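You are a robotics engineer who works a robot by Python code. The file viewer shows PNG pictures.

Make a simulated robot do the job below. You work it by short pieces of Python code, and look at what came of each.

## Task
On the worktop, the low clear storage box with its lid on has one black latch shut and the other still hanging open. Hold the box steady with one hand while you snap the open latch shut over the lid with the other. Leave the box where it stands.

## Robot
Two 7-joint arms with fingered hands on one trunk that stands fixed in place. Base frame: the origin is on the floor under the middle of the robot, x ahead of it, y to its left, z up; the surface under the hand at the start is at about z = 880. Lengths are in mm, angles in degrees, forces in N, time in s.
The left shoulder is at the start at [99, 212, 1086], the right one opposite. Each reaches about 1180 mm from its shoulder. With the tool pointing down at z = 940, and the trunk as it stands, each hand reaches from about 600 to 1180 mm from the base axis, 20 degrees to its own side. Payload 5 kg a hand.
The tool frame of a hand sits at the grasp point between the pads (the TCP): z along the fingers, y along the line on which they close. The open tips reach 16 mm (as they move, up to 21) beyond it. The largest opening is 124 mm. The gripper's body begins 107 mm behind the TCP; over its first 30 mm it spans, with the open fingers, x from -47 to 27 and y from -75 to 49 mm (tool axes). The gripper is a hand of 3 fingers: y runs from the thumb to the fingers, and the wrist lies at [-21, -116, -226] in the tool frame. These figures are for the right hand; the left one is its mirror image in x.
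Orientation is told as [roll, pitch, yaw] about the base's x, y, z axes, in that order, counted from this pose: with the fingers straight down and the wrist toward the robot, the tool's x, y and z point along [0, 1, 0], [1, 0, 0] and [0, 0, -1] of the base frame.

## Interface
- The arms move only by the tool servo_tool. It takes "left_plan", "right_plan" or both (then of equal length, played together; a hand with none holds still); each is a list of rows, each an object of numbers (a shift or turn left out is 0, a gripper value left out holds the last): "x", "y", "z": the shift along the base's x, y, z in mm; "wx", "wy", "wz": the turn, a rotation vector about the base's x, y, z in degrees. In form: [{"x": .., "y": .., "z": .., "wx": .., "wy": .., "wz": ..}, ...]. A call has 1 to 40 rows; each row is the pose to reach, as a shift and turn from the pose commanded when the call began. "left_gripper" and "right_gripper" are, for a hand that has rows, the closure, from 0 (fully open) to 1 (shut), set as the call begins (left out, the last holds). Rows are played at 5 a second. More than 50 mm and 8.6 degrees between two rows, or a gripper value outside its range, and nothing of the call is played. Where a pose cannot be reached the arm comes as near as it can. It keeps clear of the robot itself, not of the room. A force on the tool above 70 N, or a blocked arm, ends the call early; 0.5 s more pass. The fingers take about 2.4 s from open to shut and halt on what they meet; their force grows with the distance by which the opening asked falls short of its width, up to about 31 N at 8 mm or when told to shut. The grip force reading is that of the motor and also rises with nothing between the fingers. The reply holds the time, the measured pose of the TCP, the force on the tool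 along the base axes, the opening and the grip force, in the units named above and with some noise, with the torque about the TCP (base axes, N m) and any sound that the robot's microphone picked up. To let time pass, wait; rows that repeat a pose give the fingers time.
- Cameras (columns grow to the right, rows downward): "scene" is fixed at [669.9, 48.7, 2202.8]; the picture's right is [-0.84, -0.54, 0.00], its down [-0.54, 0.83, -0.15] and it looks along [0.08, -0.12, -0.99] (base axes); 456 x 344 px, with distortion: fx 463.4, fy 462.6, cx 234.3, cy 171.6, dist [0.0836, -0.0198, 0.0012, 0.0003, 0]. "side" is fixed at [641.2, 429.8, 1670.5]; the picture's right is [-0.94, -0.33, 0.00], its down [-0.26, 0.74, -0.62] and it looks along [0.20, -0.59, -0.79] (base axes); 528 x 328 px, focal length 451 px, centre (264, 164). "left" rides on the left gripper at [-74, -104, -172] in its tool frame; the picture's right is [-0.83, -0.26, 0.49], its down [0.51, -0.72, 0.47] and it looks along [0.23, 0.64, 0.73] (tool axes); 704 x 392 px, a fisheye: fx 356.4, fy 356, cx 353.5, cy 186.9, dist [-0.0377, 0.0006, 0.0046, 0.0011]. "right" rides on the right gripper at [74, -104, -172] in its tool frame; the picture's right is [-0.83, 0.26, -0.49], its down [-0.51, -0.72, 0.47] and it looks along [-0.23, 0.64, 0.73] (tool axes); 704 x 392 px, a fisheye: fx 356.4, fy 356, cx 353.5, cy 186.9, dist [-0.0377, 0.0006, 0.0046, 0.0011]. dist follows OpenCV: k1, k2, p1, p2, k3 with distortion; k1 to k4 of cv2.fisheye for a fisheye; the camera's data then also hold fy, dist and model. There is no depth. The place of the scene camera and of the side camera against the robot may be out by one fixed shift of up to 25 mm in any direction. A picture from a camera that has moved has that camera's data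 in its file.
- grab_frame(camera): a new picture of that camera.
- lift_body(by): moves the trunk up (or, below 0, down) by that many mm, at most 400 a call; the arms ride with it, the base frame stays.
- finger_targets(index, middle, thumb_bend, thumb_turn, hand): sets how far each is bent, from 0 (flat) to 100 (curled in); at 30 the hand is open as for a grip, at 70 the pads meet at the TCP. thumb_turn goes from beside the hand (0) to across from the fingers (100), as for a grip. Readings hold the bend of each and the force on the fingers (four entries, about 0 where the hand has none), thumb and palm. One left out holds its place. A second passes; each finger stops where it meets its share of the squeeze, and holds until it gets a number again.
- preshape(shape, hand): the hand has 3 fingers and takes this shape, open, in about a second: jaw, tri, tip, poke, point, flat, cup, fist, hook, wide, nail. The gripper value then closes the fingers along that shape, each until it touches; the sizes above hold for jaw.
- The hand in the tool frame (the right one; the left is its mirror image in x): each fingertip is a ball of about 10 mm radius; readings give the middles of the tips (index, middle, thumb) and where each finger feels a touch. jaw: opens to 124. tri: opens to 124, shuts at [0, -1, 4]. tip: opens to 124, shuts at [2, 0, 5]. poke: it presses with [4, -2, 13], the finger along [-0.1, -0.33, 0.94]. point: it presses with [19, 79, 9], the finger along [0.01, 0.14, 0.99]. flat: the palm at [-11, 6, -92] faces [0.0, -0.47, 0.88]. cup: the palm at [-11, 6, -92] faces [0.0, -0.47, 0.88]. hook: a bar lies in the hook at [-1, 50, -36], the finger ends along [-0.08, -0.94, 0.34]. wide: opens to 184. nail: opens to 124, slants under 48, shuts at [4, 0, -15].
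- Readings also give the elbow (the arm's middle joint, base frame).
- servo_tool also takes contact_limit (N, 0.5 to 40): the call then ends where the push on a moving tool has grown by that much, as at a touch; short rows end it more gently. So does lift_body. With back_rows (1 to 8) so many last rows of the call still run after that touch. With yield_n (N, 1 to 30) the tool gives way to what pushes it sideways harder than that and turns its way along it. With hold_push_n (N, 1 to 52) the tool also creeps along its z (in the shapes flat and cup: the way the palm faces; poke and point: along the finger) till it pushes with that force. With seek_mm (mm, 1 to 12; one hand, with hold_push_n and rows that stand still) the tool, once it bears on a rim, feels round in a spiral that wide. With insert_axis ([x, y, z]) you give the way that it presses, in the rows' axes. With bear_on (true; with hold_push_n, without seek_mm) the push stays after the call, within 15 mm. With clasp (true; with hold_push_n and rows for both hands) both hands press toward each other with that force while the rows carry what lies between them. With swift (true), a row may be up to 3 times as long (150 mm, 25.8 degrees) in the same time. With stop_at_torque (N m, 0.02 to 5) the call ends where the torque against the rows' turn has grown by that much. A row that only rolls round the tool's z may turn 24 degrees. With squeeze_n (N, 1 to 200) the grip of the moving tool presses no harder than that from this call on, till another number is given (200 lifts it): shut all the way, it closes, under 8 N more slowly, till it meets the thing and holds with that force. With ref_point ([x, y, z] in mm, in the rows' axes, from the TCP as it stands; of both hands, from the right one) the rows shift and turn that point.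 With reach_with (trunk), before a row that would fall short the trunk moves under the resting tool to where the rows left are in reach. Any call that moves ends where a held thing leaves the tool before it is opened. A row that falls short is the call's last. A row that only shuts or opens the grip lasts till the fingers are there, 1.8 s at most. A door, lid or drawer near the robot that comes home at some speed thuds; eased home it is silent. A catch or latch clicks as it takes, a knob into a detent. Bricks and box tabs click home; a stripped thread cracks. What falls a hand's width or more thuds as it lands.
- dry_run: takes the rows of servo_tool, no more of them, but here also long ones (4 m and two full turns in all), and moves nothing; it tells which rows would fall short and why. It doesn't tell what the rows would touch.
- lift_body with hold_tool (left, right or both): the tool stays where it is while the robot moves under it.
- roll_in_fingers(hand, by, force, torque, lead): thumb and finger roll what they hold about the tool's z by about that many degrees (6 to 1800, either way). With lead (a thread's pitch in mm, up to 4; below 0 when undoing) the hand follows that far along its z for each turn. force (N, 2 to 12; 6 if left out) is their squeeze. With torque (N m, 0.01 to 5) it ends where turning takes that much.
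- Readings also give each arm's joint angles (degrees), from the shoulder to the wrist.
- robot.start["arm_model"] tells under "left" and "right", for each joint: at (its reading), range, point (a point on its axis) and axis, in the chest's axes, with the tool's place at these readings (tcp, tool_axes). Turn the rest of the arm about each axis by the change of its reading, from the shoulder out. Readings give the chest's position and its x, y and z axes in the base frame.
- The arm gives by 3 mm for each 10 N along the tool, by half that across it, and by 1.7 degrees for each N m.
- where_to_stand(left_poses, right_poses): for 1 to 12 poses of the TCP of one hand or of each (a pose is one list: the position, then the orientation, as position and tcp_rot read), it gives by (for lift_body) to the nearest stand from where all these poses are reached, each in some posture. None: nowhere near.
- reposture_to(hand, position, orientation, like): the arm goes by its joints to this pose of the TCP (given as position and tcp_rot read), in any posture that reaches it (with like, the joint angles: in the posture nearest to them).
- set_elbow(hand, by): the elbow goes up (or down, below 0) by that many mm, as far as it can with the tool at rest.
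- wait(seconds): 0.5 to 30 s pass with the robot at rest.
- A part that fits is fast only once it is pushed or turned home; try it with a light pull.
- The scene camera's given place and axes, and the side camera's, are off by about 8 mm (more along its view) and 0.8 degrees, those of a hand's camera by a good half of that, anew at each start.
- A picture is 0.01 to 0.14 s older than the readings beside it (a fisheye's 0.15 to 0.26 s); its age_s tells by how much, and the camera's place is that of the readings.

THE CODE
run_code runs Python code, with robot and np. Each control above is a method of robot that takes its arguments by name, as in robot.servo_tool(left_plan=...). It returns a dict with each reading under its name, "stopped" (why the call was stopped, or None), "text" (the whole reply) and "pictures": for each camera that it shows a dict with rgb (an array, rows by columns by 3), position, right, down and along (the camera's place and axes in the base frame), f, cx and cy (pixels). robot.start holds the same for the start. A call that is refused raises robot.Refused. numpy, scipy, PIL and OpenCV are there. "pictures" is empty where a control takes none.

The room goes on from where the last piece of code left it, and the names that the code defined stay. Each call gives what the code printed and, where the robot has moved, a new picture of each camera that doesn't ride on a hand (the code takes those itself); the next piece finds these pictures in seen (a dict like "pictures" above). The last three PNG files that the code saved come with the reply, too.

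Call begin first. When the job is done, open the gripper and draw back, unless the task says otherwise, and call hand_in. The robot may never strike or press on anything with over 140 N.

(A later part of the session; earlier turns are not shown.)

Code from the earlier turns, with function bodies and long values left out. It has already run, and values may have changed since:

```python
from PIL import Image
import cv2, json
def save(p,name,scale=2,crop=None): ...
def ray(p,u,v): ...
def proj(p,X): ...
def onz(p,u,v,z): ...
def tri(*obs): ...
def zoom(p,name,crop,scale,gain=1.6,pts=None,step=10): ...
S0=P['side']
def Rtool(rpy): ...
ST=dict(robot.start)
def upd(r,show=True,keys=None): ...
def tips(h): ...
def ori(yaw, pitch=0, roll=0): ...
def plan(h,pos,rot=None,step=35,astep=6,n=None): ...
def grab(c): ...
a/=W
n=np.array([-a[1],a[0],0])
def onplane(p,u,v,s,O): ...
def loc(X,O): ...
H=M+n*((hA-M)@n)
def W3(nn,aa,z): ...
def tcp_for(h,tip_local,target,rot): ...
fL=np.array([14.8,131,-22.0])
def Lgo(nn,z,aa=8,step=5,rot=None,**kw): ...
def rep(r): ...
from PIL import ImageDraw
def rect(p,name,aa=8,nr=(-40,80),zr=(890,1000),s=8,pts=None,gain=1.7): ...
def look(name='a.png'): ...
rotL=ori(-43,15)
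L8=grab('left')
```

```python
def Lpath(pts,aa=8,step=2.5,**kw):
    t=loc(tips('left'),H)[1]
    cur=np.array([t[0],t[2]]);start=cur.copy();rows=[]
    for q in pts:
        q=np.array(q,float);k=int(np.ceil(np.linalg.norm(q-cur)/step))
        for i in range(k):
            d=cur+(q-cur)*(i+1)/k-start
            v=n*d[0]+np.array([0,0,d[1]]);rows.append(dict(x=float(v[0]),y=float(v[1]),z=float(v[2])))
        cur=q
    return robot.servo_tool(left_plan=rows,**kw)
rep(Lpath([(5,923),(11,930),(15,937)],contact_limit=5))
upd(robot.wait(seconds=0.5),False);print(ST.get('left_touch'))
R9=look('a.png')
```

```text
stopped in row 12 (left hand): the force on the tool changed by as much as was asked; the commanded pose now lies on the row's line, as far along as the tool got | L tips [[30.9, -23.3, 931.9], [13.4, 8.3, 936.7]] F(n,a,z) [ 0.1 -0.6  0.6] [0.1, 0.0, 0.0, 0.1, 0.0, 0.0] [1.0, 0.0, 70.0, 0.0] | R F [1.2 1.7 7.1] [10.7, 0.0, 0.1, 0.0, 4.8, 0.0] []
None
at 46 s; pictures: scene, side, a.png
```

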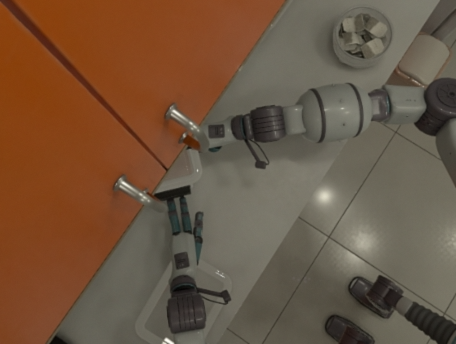

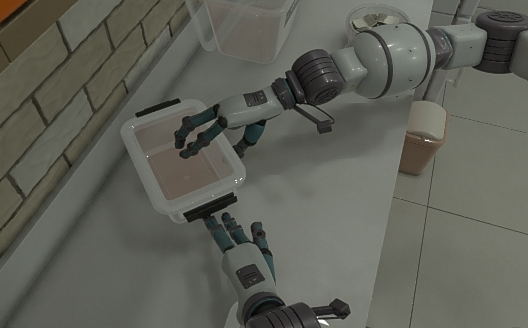

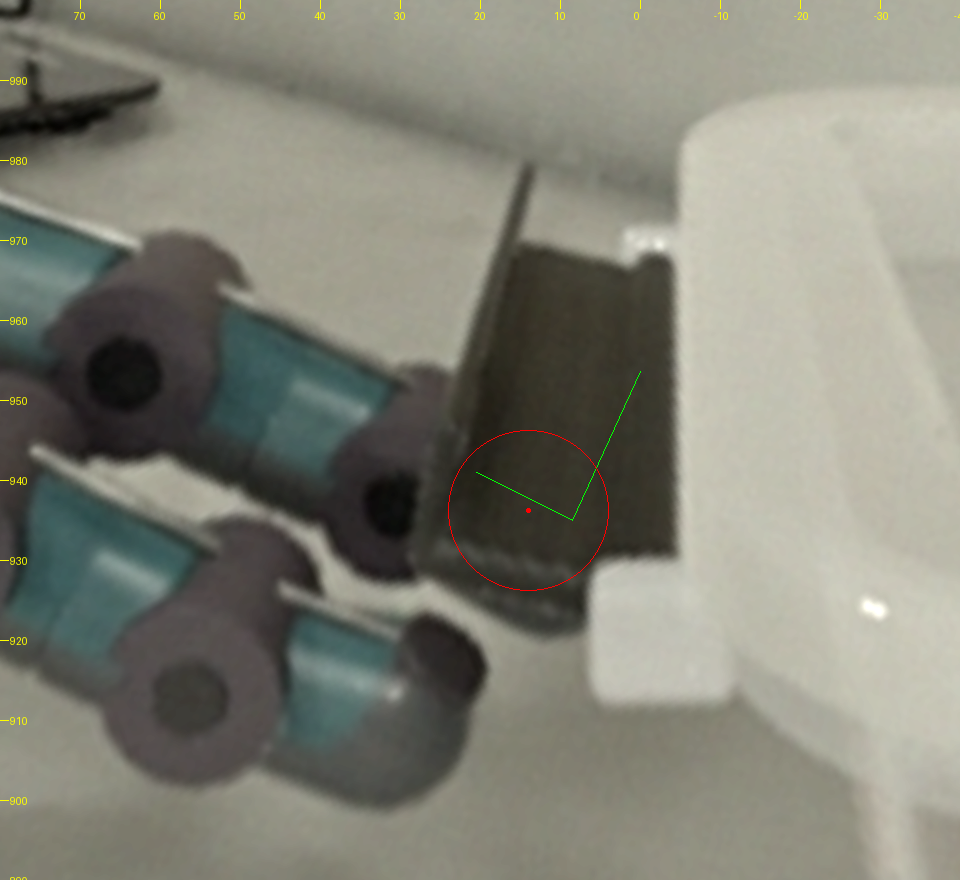

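```python
print({k:ST[k] for k in ['right_position','right_tcp_rot','right_mean force','right_finger forces','right_bend','right_touch','left_mean force','left_finger forces']})
def press(target=20):
    for i in range(8):
        f=ST['right_mean force'][2] if i else upd(robot.wait(seconds=0.5),False)['right_mean force'][2]
        if f>target-1.5: break
        dz=-min(3,max(1,(target-f)*0.5))
        r=upd(robot.servo_tool(right_plan=[{'z':dz/2},{'z':dz},{'z':dz},{'z':dz}]),False)
        print(r['stopped'],r['right_position'],r['right_tcp_rot'],r.get('right_mean force'),r['right_finger forces'],r['right_bend'])
press(20)
R10=look('a.png')
```

```text
{'right_position': [915.4, -91.8, 954.5], 'right_tcp_rot': [0.2, -33.6, 37.0], 'right_mean force': [-0.14, 0.8, 8.0], 'right_finger forces': [11.4, 0.0, 0.1, 0.0, 5.6, 0.1], 'right_bend': [34.0, 32.0, 52.0, 98.0], 'right_touch': [[9.4, 57.8, 12.5], None, [6.3, -27.1, 7.3]], 'left_mean force': [-0.18, 0.01, 0.2], 'left_finger forces': [0.0, 0.0, 0.1, 0.1, 0.0, 0.0]}
None [915.2, -91.9, 954.0] [0.1, -33.9, 37.0] [-0.08, 1.15, 11.71] [13.6, 0.0, 0.1, 0.0, 6.3, 0.0] [34.0, 32.0, 52.0, 98.0]
None [915.5, -93.3, 953.4] [0.2, -34.0, 37.0] [-0.78, -0.01, 14.06] [14.0, 0.0, 0.1, 0.0, 6.5, 0.1] [34.0, 32.0, 52.0, 98.0]
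None [915.8, -93.2, 950.5] [0.1, -34.2, 37.0] [-2.17, -1.49, 16.61] [14.8, 0.3, 0.0, 0.0, 6.6, 0.0] [33.0, 32.0, 55.0, 98.0]
None [915.8, -93.5, 950.1] [0.1, -34.3, 37.0] [-2.71, -1.5, 17.27] [14.9, 0.4, 0.0, 0.0, 5.9, 0.0] [33.0, 32.0, 55.0, 98.0]
None [915.5, -94.3, 949.9] [0.2, -34.3, 37.1] [-2.9, -2.11, 18.95] [15.8, 0.4, 0.0, 0.0, 6.4, 0.0] [33.0, 32.0, 54.0, 98.0]
at 51 s; pictures: scene, side, a.png
```

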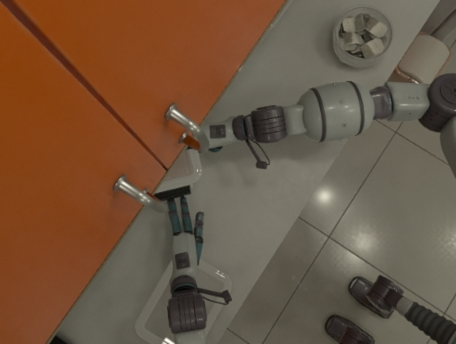

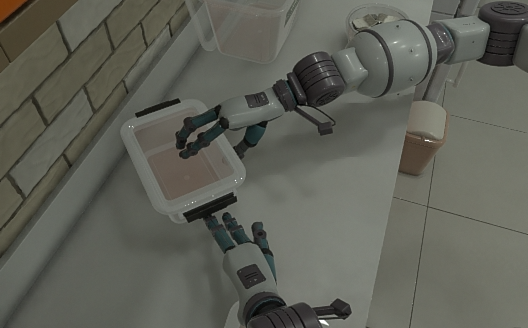

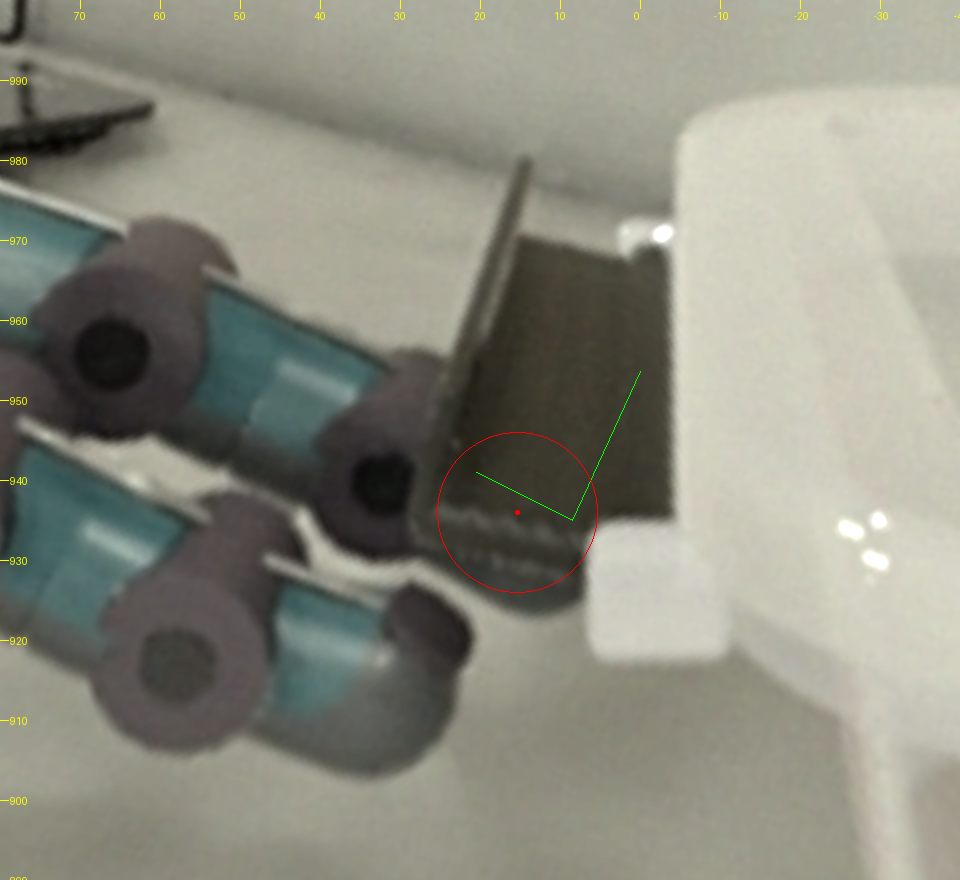

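```python
cur=np.array([14.5,936.5])
def Lstep(q,hold=3,**kw):
    global cur
    q=np.array(q,float);d=q-cur;k=int(np.ceil(np.linalg.norm(d)/2.0));rows=[]
    for i in range(k):
        v=(n*d[0]+np.array([0,0,d[1]]))*(i+1)/k;rows.append(dict(x=float(v[0]),y=float(v[1]),z=float(v[2])))
    r=robot.servo_tool(left_plan=rows+[rows[-1]]*hold,**kw);cur=q;rep(r)
    if 'click' in r['text'] or 'sound' in r['text']: print([s for s in r['text'].split('\n') if 'click' in s or 'sound' in s])
    return r
for q in [(19,941),(22,946),(23,951),(23,956),(22,961)]:
    r=Lstep(q)
    if r['stopped'] or np.linalg.norm(r.get('left_mean force',r['left_ft_force']))>5: break
print(ST.get('left_touch'))
R11=look('a.png')
```

```text
None | L tips [[37.5, -22.4, 938.9], [21.4, 9.1, 940.7]] F(n,a,z) [ 0.1  0.1 -0. ] [0.0, 0.1, 0.1, 0.0, 0.0, 0.0] [1.0, 0.0, 70.0, 0.0] | R F [ 2.2 -3.5 18.6] [15.7, 0.6, 0.0, 0.0, 6.4, 0.0] []
None | L tips [[38.4, -23.7, 944.2], [22.3, 7.8, 945.9]] F(n,a,z) [ 0.  -0.1 -0.2] [0.1, 0.1, 0.1, 0.0, 0.1, 0.1] [1.0, 0.0, 70.0, 0.0] | R F [ 1.5 -3.8 19.1] [15.9, 0.5, 0.0, 0.0, 6.2, 0.0] []
None | L tips [[39.2, -23.2, 949.0], [23.1, 8.4, 950.7]] F(n,a,z) [ 0.2 -0.1  0.1] [0.0, 0.0, 0.0, 0.0, 0.1, 0.1] [1.0, 0.0, 70.0, 0.0] | R F [ 1.4 -4.2 18.4] [15.9, 0.5, 0.0, 0.0, 6.2, 0.0] []
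None | L tips [[39.1, -22.2, 954.7], [23.0, 9.3, 956.4]] F(n,a,z) [ 0.2 -0.  -0.3] [0.1, 0.1, 0.0, 0.0, 0.1, 0.1] [1.0, 0.0, 70.0, 0.0] | R F [ 1.7 -5.  18.5] [16.0, 0.5, 0.0, 0.1, 6.0, 0.0] []
None | L tips [[39.0, -22.9, 959.1], [22.9, 8.6, 960.8]] F(n,a,z) [ 0.3  0.  -0.4] [0.1, 0.1, 0.0, 0.0, 0.0, 0.1] [1.0, 0.0, 70.0, 0.0] | R F [ 1.2 -4.  18.2] [16.0, 0.5, 0.1, 0.1, 5.9, 0.1] []
None
at 58 s; pictures: scene, side, a.png
```

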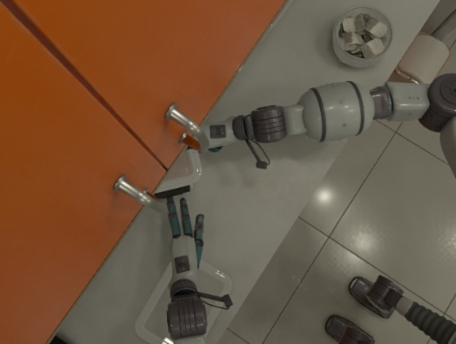

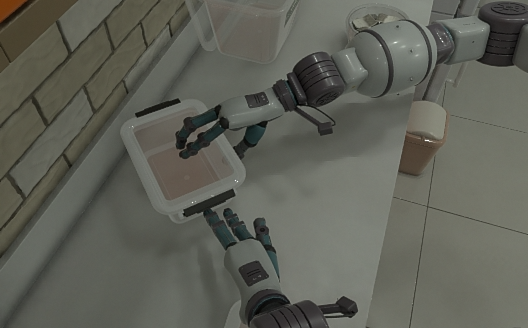

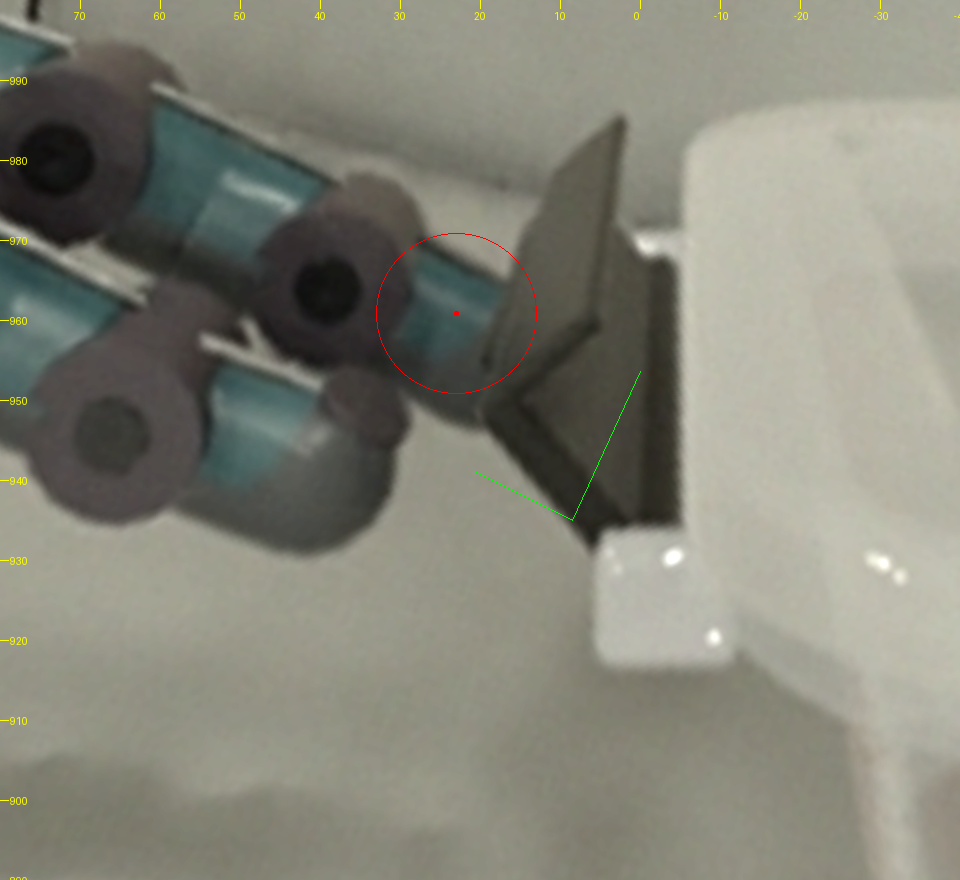

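```python
for q in [(20,965),(18,968),(16,969),(14,969.5),(12,970)]:
    r=Lstep(q)
    if r['stopped'] or 'click' in r['text'] or np.linalg.norm(r.get('left_mean force',r['left_ft_force']))>12: break
print(r['text'])
R12=look('a.png')
```

```text
None | L tips [[36.6, -22.7, 962.3], [20.5, 8.8, 964.0]] F(n,a,z) [ 0.2  0.2 -0.2] [0.0, 0.3, 0.0, 0.1, 0.0, 0.0] [1.0, 0.0, 70.0, 0.0] | R F [ 2.1 -4.1 18.2] [16.1, 0.6, 0.0, 0.1, 5.7, 0.1] []
None | L tips [[33.6, -23.7, 966.3], [17.5, 7.8, 968.0]] F(n,a,z) [ 0.1 -0.2  0. ] [0.0, 0.0, 0.0, 0.0, 0.0, 0.0] [1.0, 0.0, 70.0, 0.0] | R F [ 1.6 -3.4 18.3] [16.0, 0.5, 0.0, 0.1, 5.8, 0.0] [('heard', 'click')]
['heard: click']
clock: 60.1
left_position: [771.0, 109.8, 910.5]
left_tcp_rot: [-0.1, -15.4, -42.6]
left_ft_force: [0.6, -1.1, 0.1]
left_mean force: [-0.26, -0.07, 0.04]
left_wrist_torque: [0.03, -0.01, 0.03]
left_width: 0.0
left_finger_force: 0.1
left_shape: flat
left_bend: [1.0, 0.0, 70.0, 0.0]
left_finger forces: [0.0, 0.0, 0.0, 0.0, 0.0, 0.0]
left_fingertips: [[-16.0, 114.4, -26.3], [15.4, 130.6, -23.7], [-51.7, 69.6, -57.8]]
left_joint angles: [84.4, 49.3, -53.3, 110.1, 62.5, -52.2, 9.9]
left_elbow: [363.3, 555.1, 1001.0]
right_position: [915.7, -94.3, 949.7]
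right_tcp_rot: [0.2, -34.5, 37.0]
right_ft_force: [-3.5, -1.4, 18.3]
right_mean force: [-3.87, -1.82, 18.25]
right_wrist_torque: [0.55, -0.55, 0.06]
right_width: 82.0
right_finger_force: 12.2
right_shape: fingers
right_bend: [33.0, 32.0, 54.0, 98.0]
right_finger forces: [16.0, 0.5, 0.0, 0.1, 5.8, 0.0]
right_fingertips: [[8.9, 64.5, 6.3], [-16.4, 69.3, 4.4], [5.4, -32.8, 3.3]]
right_touch: [[8.8, 61.9, 11.4], [-16.6, 63.7, 13.5], [5.6, -24.4, 7.5]]
right_joint angles: [99.6, 46.3, -72.9, 93.9, -124.6, 22.1, -158.6]
right_elbow: [419.4, -534.8, 1062.2]
left joints allow a turn about the tool's z of: [180.0, -150.0]
trunk travel left (down, up): [-376.0, 187.0]
chest position: [62.8, -0.5, 1193.9]
chest axes: [[0.857, 0.0, -0.5154], [0.0, 1.0, 0.0001], [0.5154, -0.0001, 0.857]]
heard: click
at 60 s; pictures: scene, side, a.png
```

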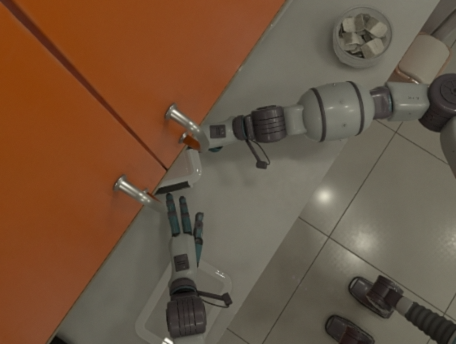

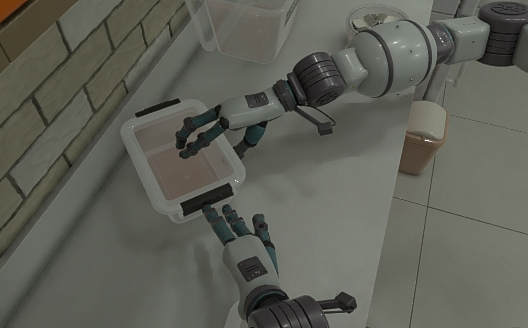

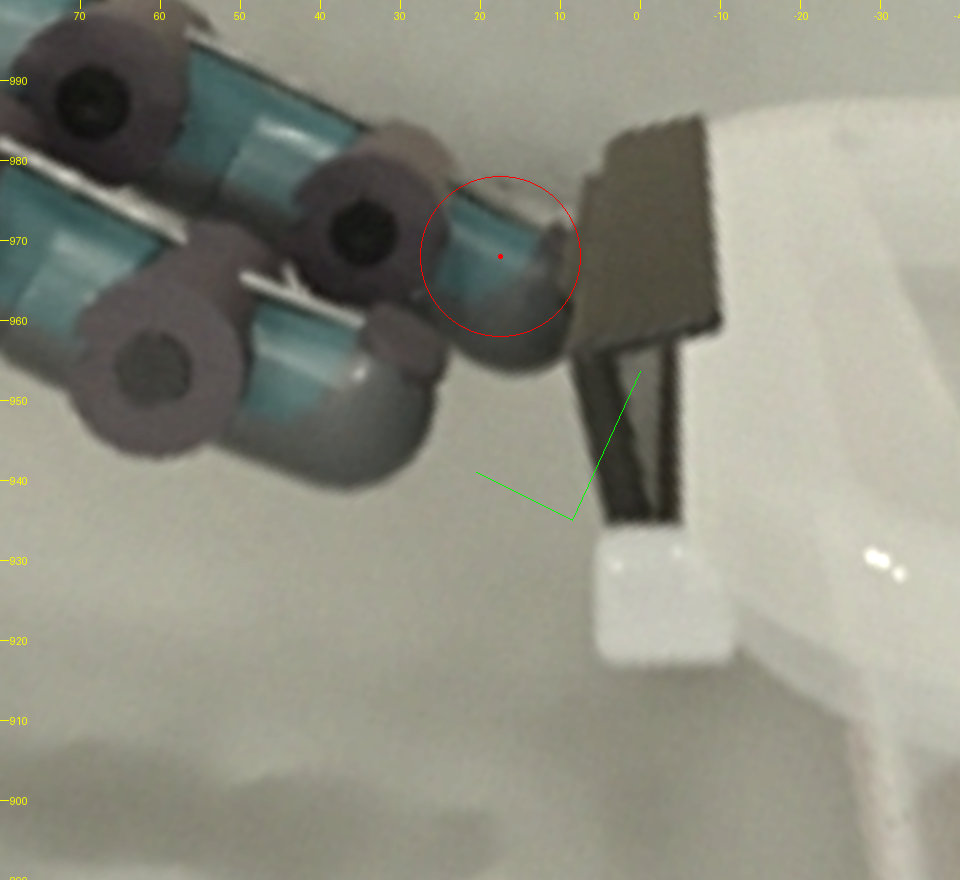

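```python
for q in [(16,969),(14,969.5),(12.5,970),(11,970),(9.5,970),(8,970)]:
    r=Lstep(q)
    if r['stopped'] or np.linalg.norm(r.get('left_mean force',r['left_ft_force']))>8: break
print(r.get('left_touch'))
R13=look('a.png')
```

```text
None | L tips [[33.8, -22.4, 965.8], [17.7, 9.2, 967.5]] F(n,a,z) [ 0.3 -0.1 -0.2] [0.0, 0.0, 0.0, 0.0, 0.1, 0.0] [1.0, 0.0, 70.0, 0.0] | R F [ 1.7 -3.9 18.8] [16.3, 0.5, 0.0, 0.0, 5.9, 0.0] []
None | L tips [[31.7, -23.4, 967.6], [15.6, 8.2, 968.3]] F(n,a,z) [ 1.7 -0.  -0.3] [0.0, 2.4, 0.0, 0.0, 0.0, 0.0] [1.0, 1.0, 70.0, 0.0] | R F [ 1.2 -3.8 17.8] [16.2, 0.6, 0.1, 0.0, 5.5, 0.1] []
None | L tips [[31.4, -23.8, 967.7], [15.1, 7.8, 968.4]] F(n,a,z) [ 4.6 -0.5 -0.8] [0.0, 4.9, 0.0, 0.0, 0.1, 0.1] [1.0, 1.0, 70.0, 0.0] | R F [ 0.5 -3.  17. ] [16.0, 0.5, 0.0, 0.0, 5.4, 0.0] []
None | L tips [[30.1, -22.0, 968.3], [13.9, 9.6, 969.0]] F(n,a,z) [ 7.2  0.2 -1.3] [0.1, 7.3, 0.0, 0.1, 0.1, 0.0] [1.0, 1.0, 70.0, 0.0] | R F [-1.6 -1.7 18. ] [16.1, 0.6, 0.1, 0.0, 4.9, 0.1] []
None | L tips [[28.8, -22.0, 967.6], [12.7, 9.7, 968.3]] F(n,a,z) [ 8.9  0.3 -1.6] [0.0, 8.9, 0.0, 0.0, 0.0, 0.1] [1.0, 0.0, 70.0, 0.0] | R F [-2.9 -1.  17. ] [15.8, 0.8, 0.0, 0.0, 4.2, 0.0] []
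[None, [11.6, 140.7, -21.8], None]
at 66 s; pictures: scene, side, a.png
```

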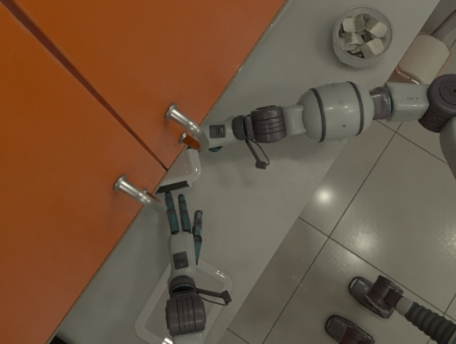

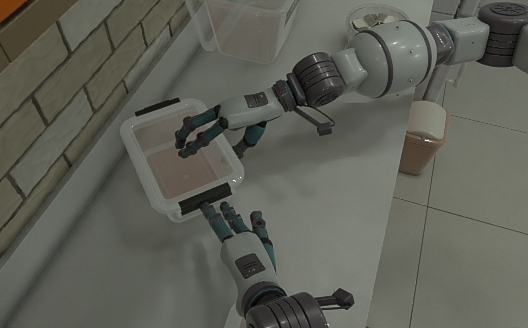

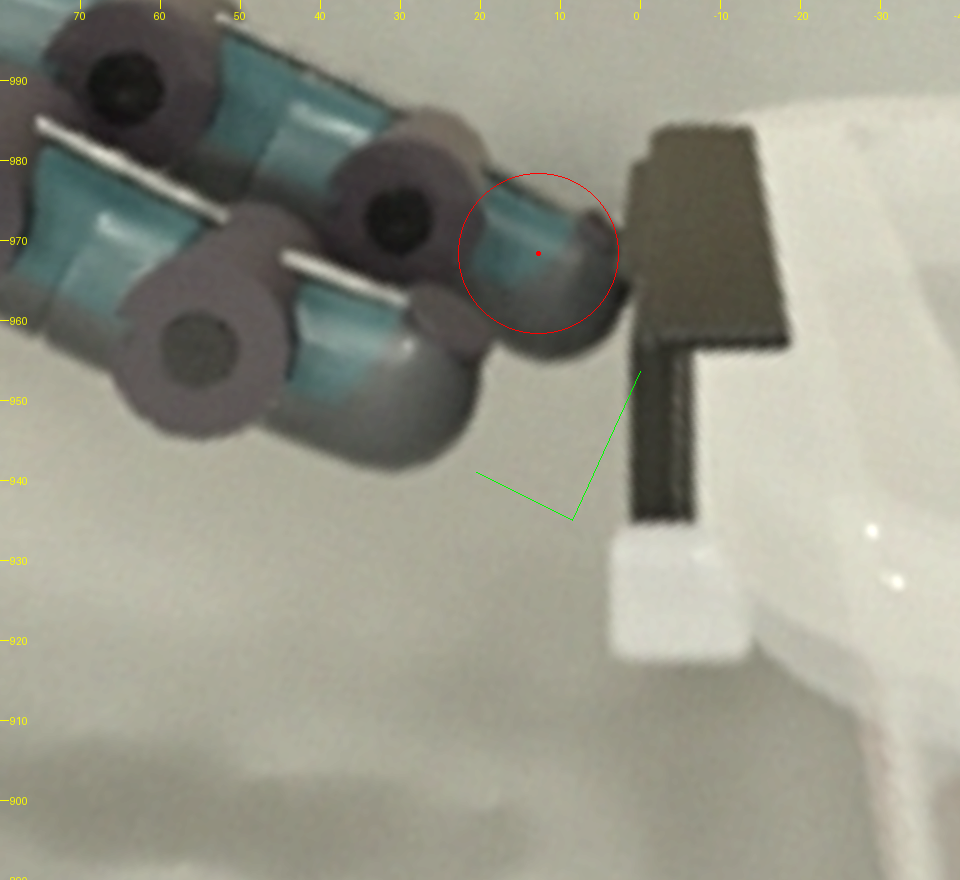

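```python
r=Lstep((20,970));r=Lstep((45,972))
upd(robot.wait(seconds=2),False)
R14=look('a.png')
zoom(R14,'b.png',(0,0,704,392),1.6,step=50,gain=1.4)
```

```text
None | L tips [[37.6, -22.0, 967.7], [21.4, 8.8, 969.8]] F(n,a,z) [-0.2 -0.2  0. ] [0.1, 0.0, 0.0, 0.0, 0.0, 0.1] [1.0, 0.0, 70.0, 0.0] | R F [-1.8 -0.1 18.1] [15.9, 0.7, 0.0, 0.0, 4.2, 0.0] []
None | L tips [[62.8, -23.7, 969.3], [46.6, 7.1, 971.4]] F(n,a,z) [ 0.2 -0.2 -0.2] [0.0, 0.0, 0.1, 0.1, 0.0, 0.0] [1.0, 0.0, 70.0, 0.0] | R F [-1.4 -1.5 17. ] [16.3, 0.8, 0.0, 0.0, 4.2, 0.0] []
at 74 s; pictures: scene, side, a.png, b.png
```

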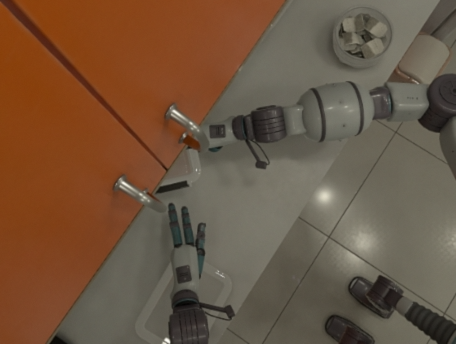

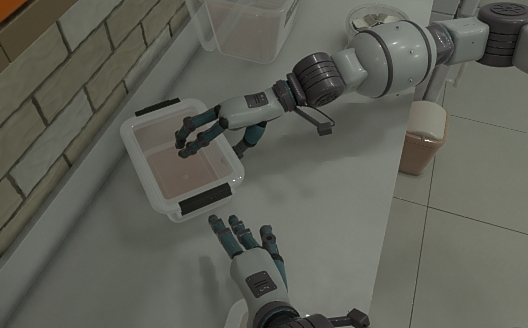

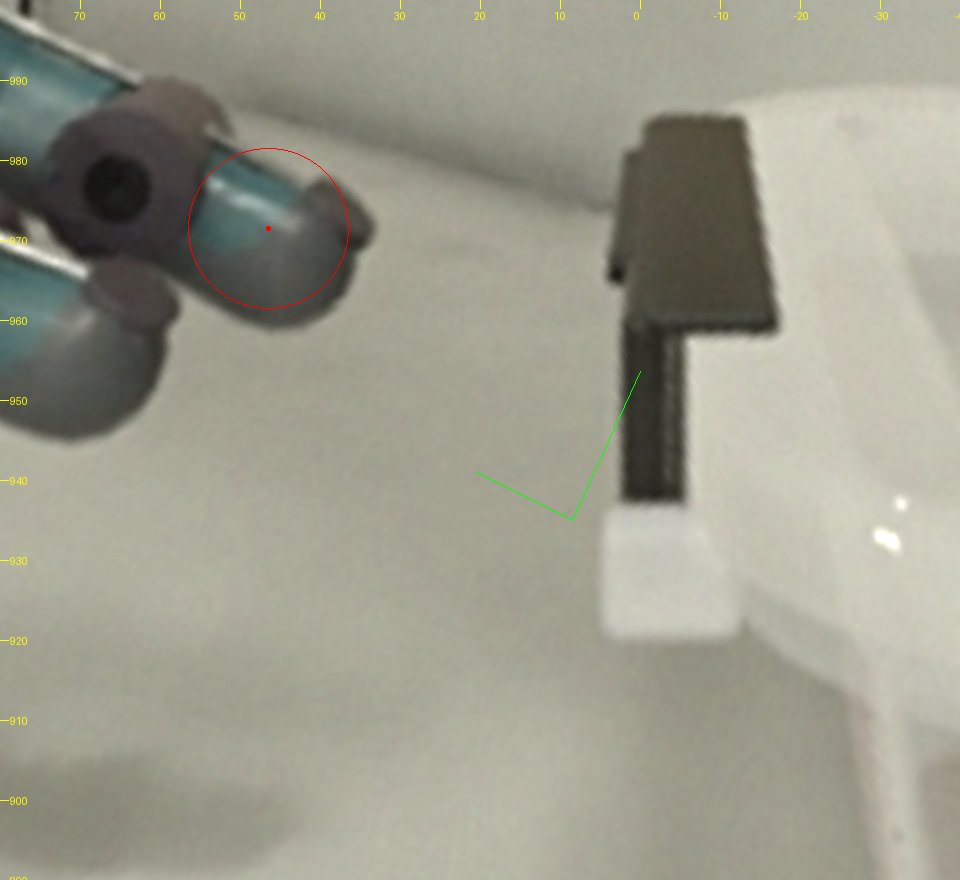

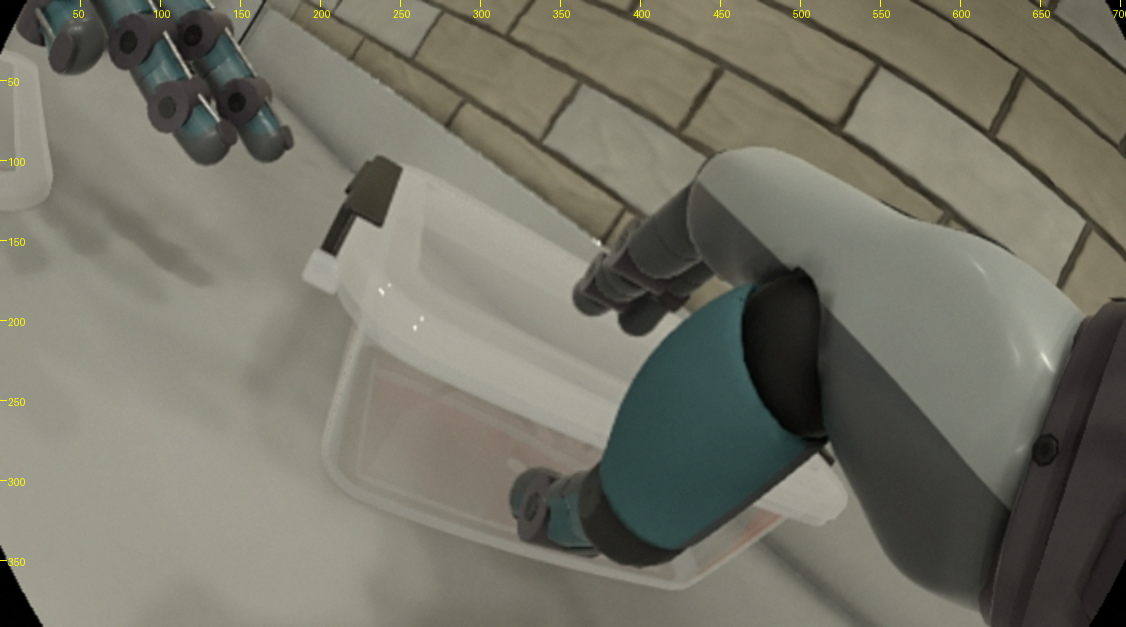

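```python
rep(robot.finger_targets(thumb_bend=40,hand='right'))
rep(robot.finger_targets(thumb_bend=30,hand='right'))
print(loc(tips('right'),H))
rep(robot.servo_tool(right_plan=[{'z':3.0*(i+1)} for i in range(14)]))
print(loc(tips('right'),H))
```

```text
None | L tips [[62.6, -23.6, 969.4], [46.3, 7.1, 971.5]] F(n,a,z) [ 0.1 -0.   0. ] [0.0, 0.0, 0.0, 0.0, 0.0, 0.1] [1.0, 0.0, 70.0, 0.0] | R F [ 0.7 -4.8 13.3] [9.4, 3.8, 0.2, 0.0, 0.0, 0.0] []
None | L tips [[62.6, -23.6, 969.2], [46.3, 7.1, 971.3]] F(n,a,z) [0.  0.2 0.2] [0.0, 0.0, 0.1, 0.0, 0.0, 0.1] [1.0, 0.0, 70.0, 0.0] | R F [-0.5 -3.3 12. ] [9.5, 3.3, 0.0, 0.0, 0.0, 0.1] []
[[-1.111e+02  6.000e-01  9.836e+02]
 [-1.347e+02 -7.000e-01  9.842e+02]
 [-1.009e+02 -1.168e+02  9.054e+02]]
None | L tips [[61.3, -23.1, 968.7], [45.0, 7.7, 970.8]] F(n,a,z) [ 0.1  0.6 -0.7] [0.0, 0.1, 0.1, 0.0, 0.0, 0.1] [1.0, 0.0, 70.0, 0.0] | R F [-0.2 -0.5  0.7] [0.1, 0.1, 0.0, 0.1, 0.1, 0.0] []
[[-1.1090e+02  4.0000e-01  1.0100e+03]
 [-1.3590e+02 -9.0000e-01  1.0132e+03]
 [-1.0200e+02 -1.1640e+02  9.4040e+02]]
at 79 s; pictures: scene, side
```

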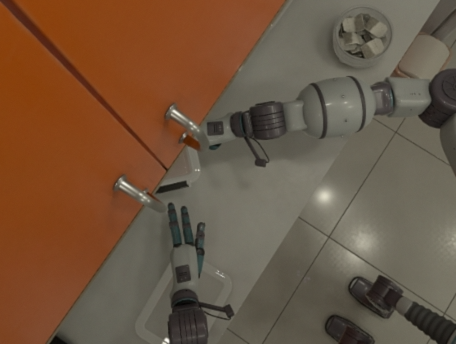

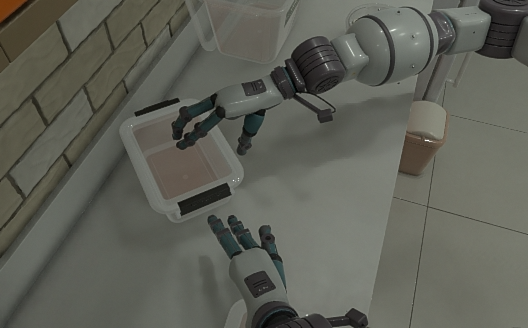

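```python
pl=plan('left',[720,170,1060],ori(-35,5),n=8);pr=plan('right',[810,-190,1080],ori(25,15),n=8)
print(robot.dry_run(left_plan=pl,right_plan=pr)['text'])
rep(robot.servo_tool(left_plan=pl,right_plan=pr))
pl=plan('left',[660,210,1110],ori(-20,0),n=7);pr=plan('right',[730,-300,1120],ori(0,0),n=7)
print(robot.dry_run(left_plan=pl,right_plan=pr)['text'])
rep(robot.servo_tool(left_plan=pl,right_plan=pr))
upd(robot.preshape(shape='jaw',hand='left'),False);upd(robot.preshape(shape='jaw',hand='right'),False)
r=upd(robot.wait(seconds=2),keys=['_position','width','heard'])
S1=grab('side');R15=grab('right')
im=np.hstack([np.asarray(S0['rgb'])[80:250,100:270],np.asarray(S1['rgb'])[80:250,100:270]])
Image.fromarray(np.clip(im*1.5,0,255).astype(np.uint8)).resize((1360,680),Image.BICUBIC).save('a.png')
zoom(R15,'b.png',(70,0,320,160),5)
```

```text
every row is in reach
left fingertips at the last pose, as now bent (base frame): [[802.0, 93.0, 1096.0], [833.0, 109.0, 1096.0], [742.0, 91.0, 1124.0]]
right fingertips at the last pose, as now bent (base frame): [[864.0, -156.0, 1089.0], [878.0, -176.0, 1091.0], [748.0, -222.0, 1058.0]]
None | L tips [[103.4, 0.3, 1096.9], [91.1, 33.0, 1096.3]] F(n,a,z) [ 0.2  0.2 -0.7] [0.1, 0.1, 0.0, 0.0, 0.1, 0.0] [1.0, 0.0, 70.0, 0.0] | R F [0.1 0.2 0.4] [0.0, 0.0, 0.0, 0.0, 0.0, 0.0] []
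every row is in reach
left fingertips at the last pose, as now bent (base frame): [[763.0, 156.0, 1136.0], [788.0, 180.0, 1134.0], [707.0, 138.0, 1168.0]]
right fingertips at the last pose, as now bent (base frame): [[794.0, -291.0, 1115.0], [799.0, -315.0, 1116.0], [658.0, -302.0, 1119.0]]
None | L tips [[175.3, 19.8, 1135.8], [172.3, 54.5, 1133.5]] F(n,a,z) [-0.5  0.6 -0.2] [0.1, 0.0, 0.0, 0.0, 0.0, 0.0] [1.0, 0.0, 70.0, 0.0] | R F [-0.2 -1.3  0.9] [0.0, 0.1, 0.0, 0.0, 0.1, 0.0] []
stopped: None t 87.5
   left_position [659.7, 210.4, 1110.5]
   left_width 119.5
   right_position [731.5, -299.5, 1121.6]
   right_width 123.1
at 87 s; pictures: scene, side, a.png, b.png
```

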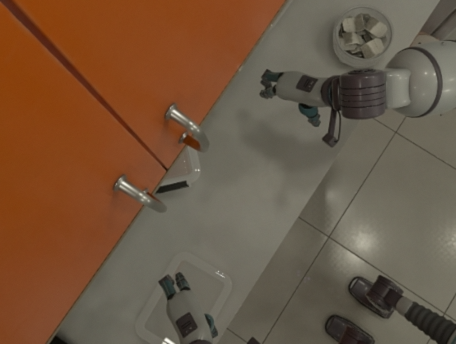

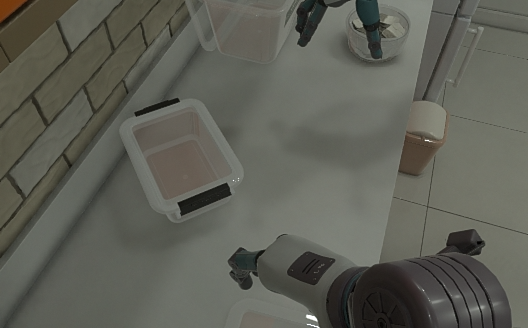

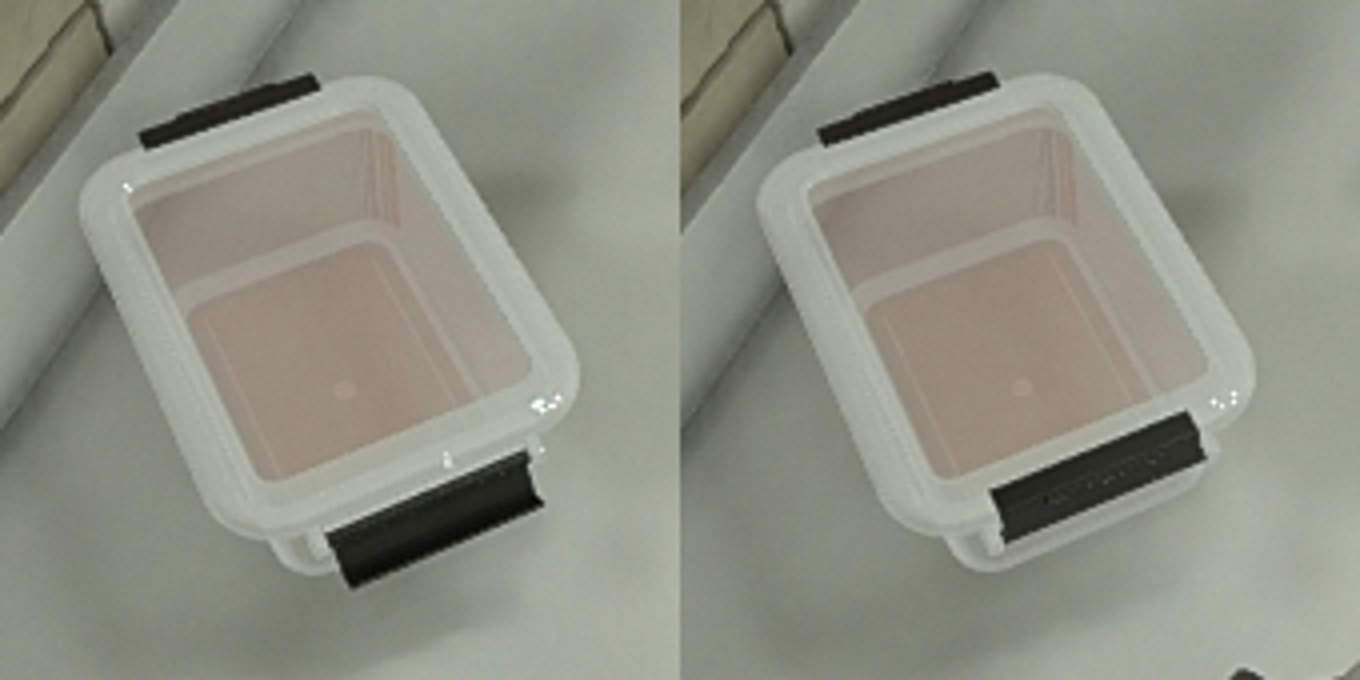

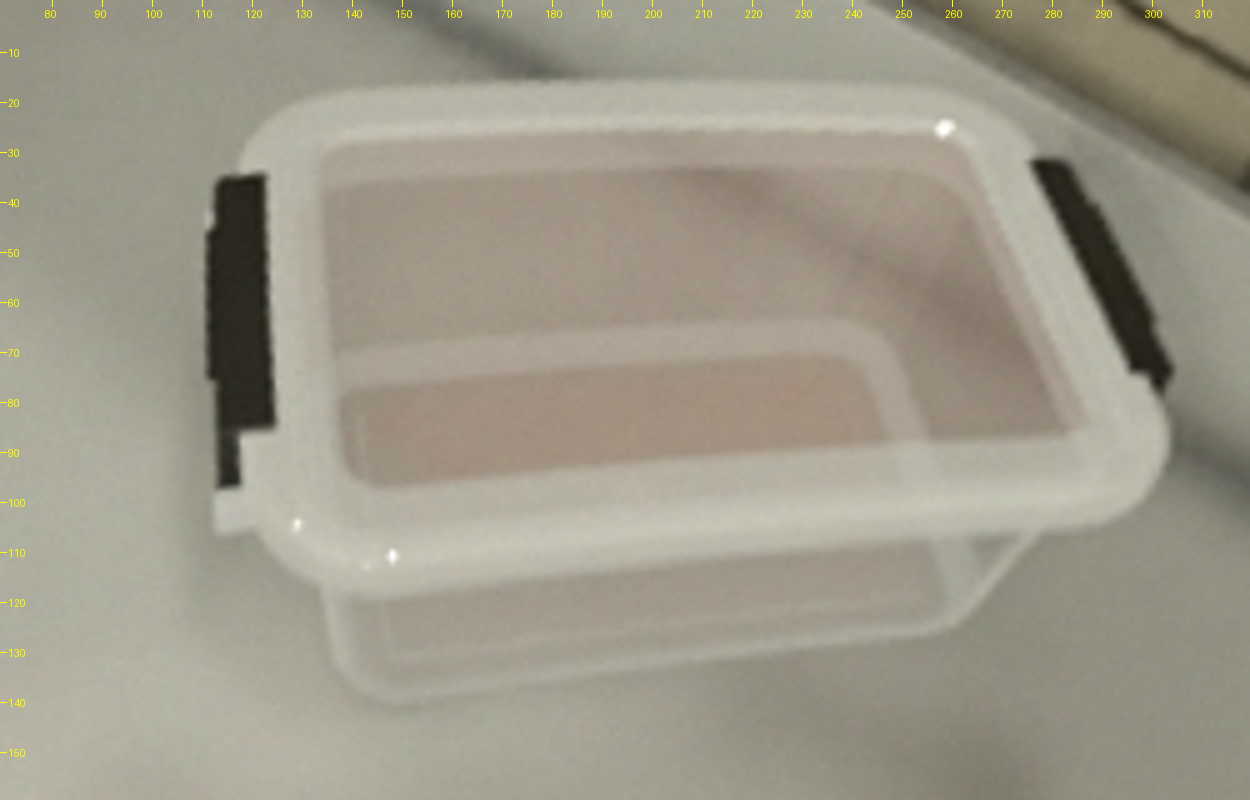

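Request:
hand_in()

```text
Handed in.
```

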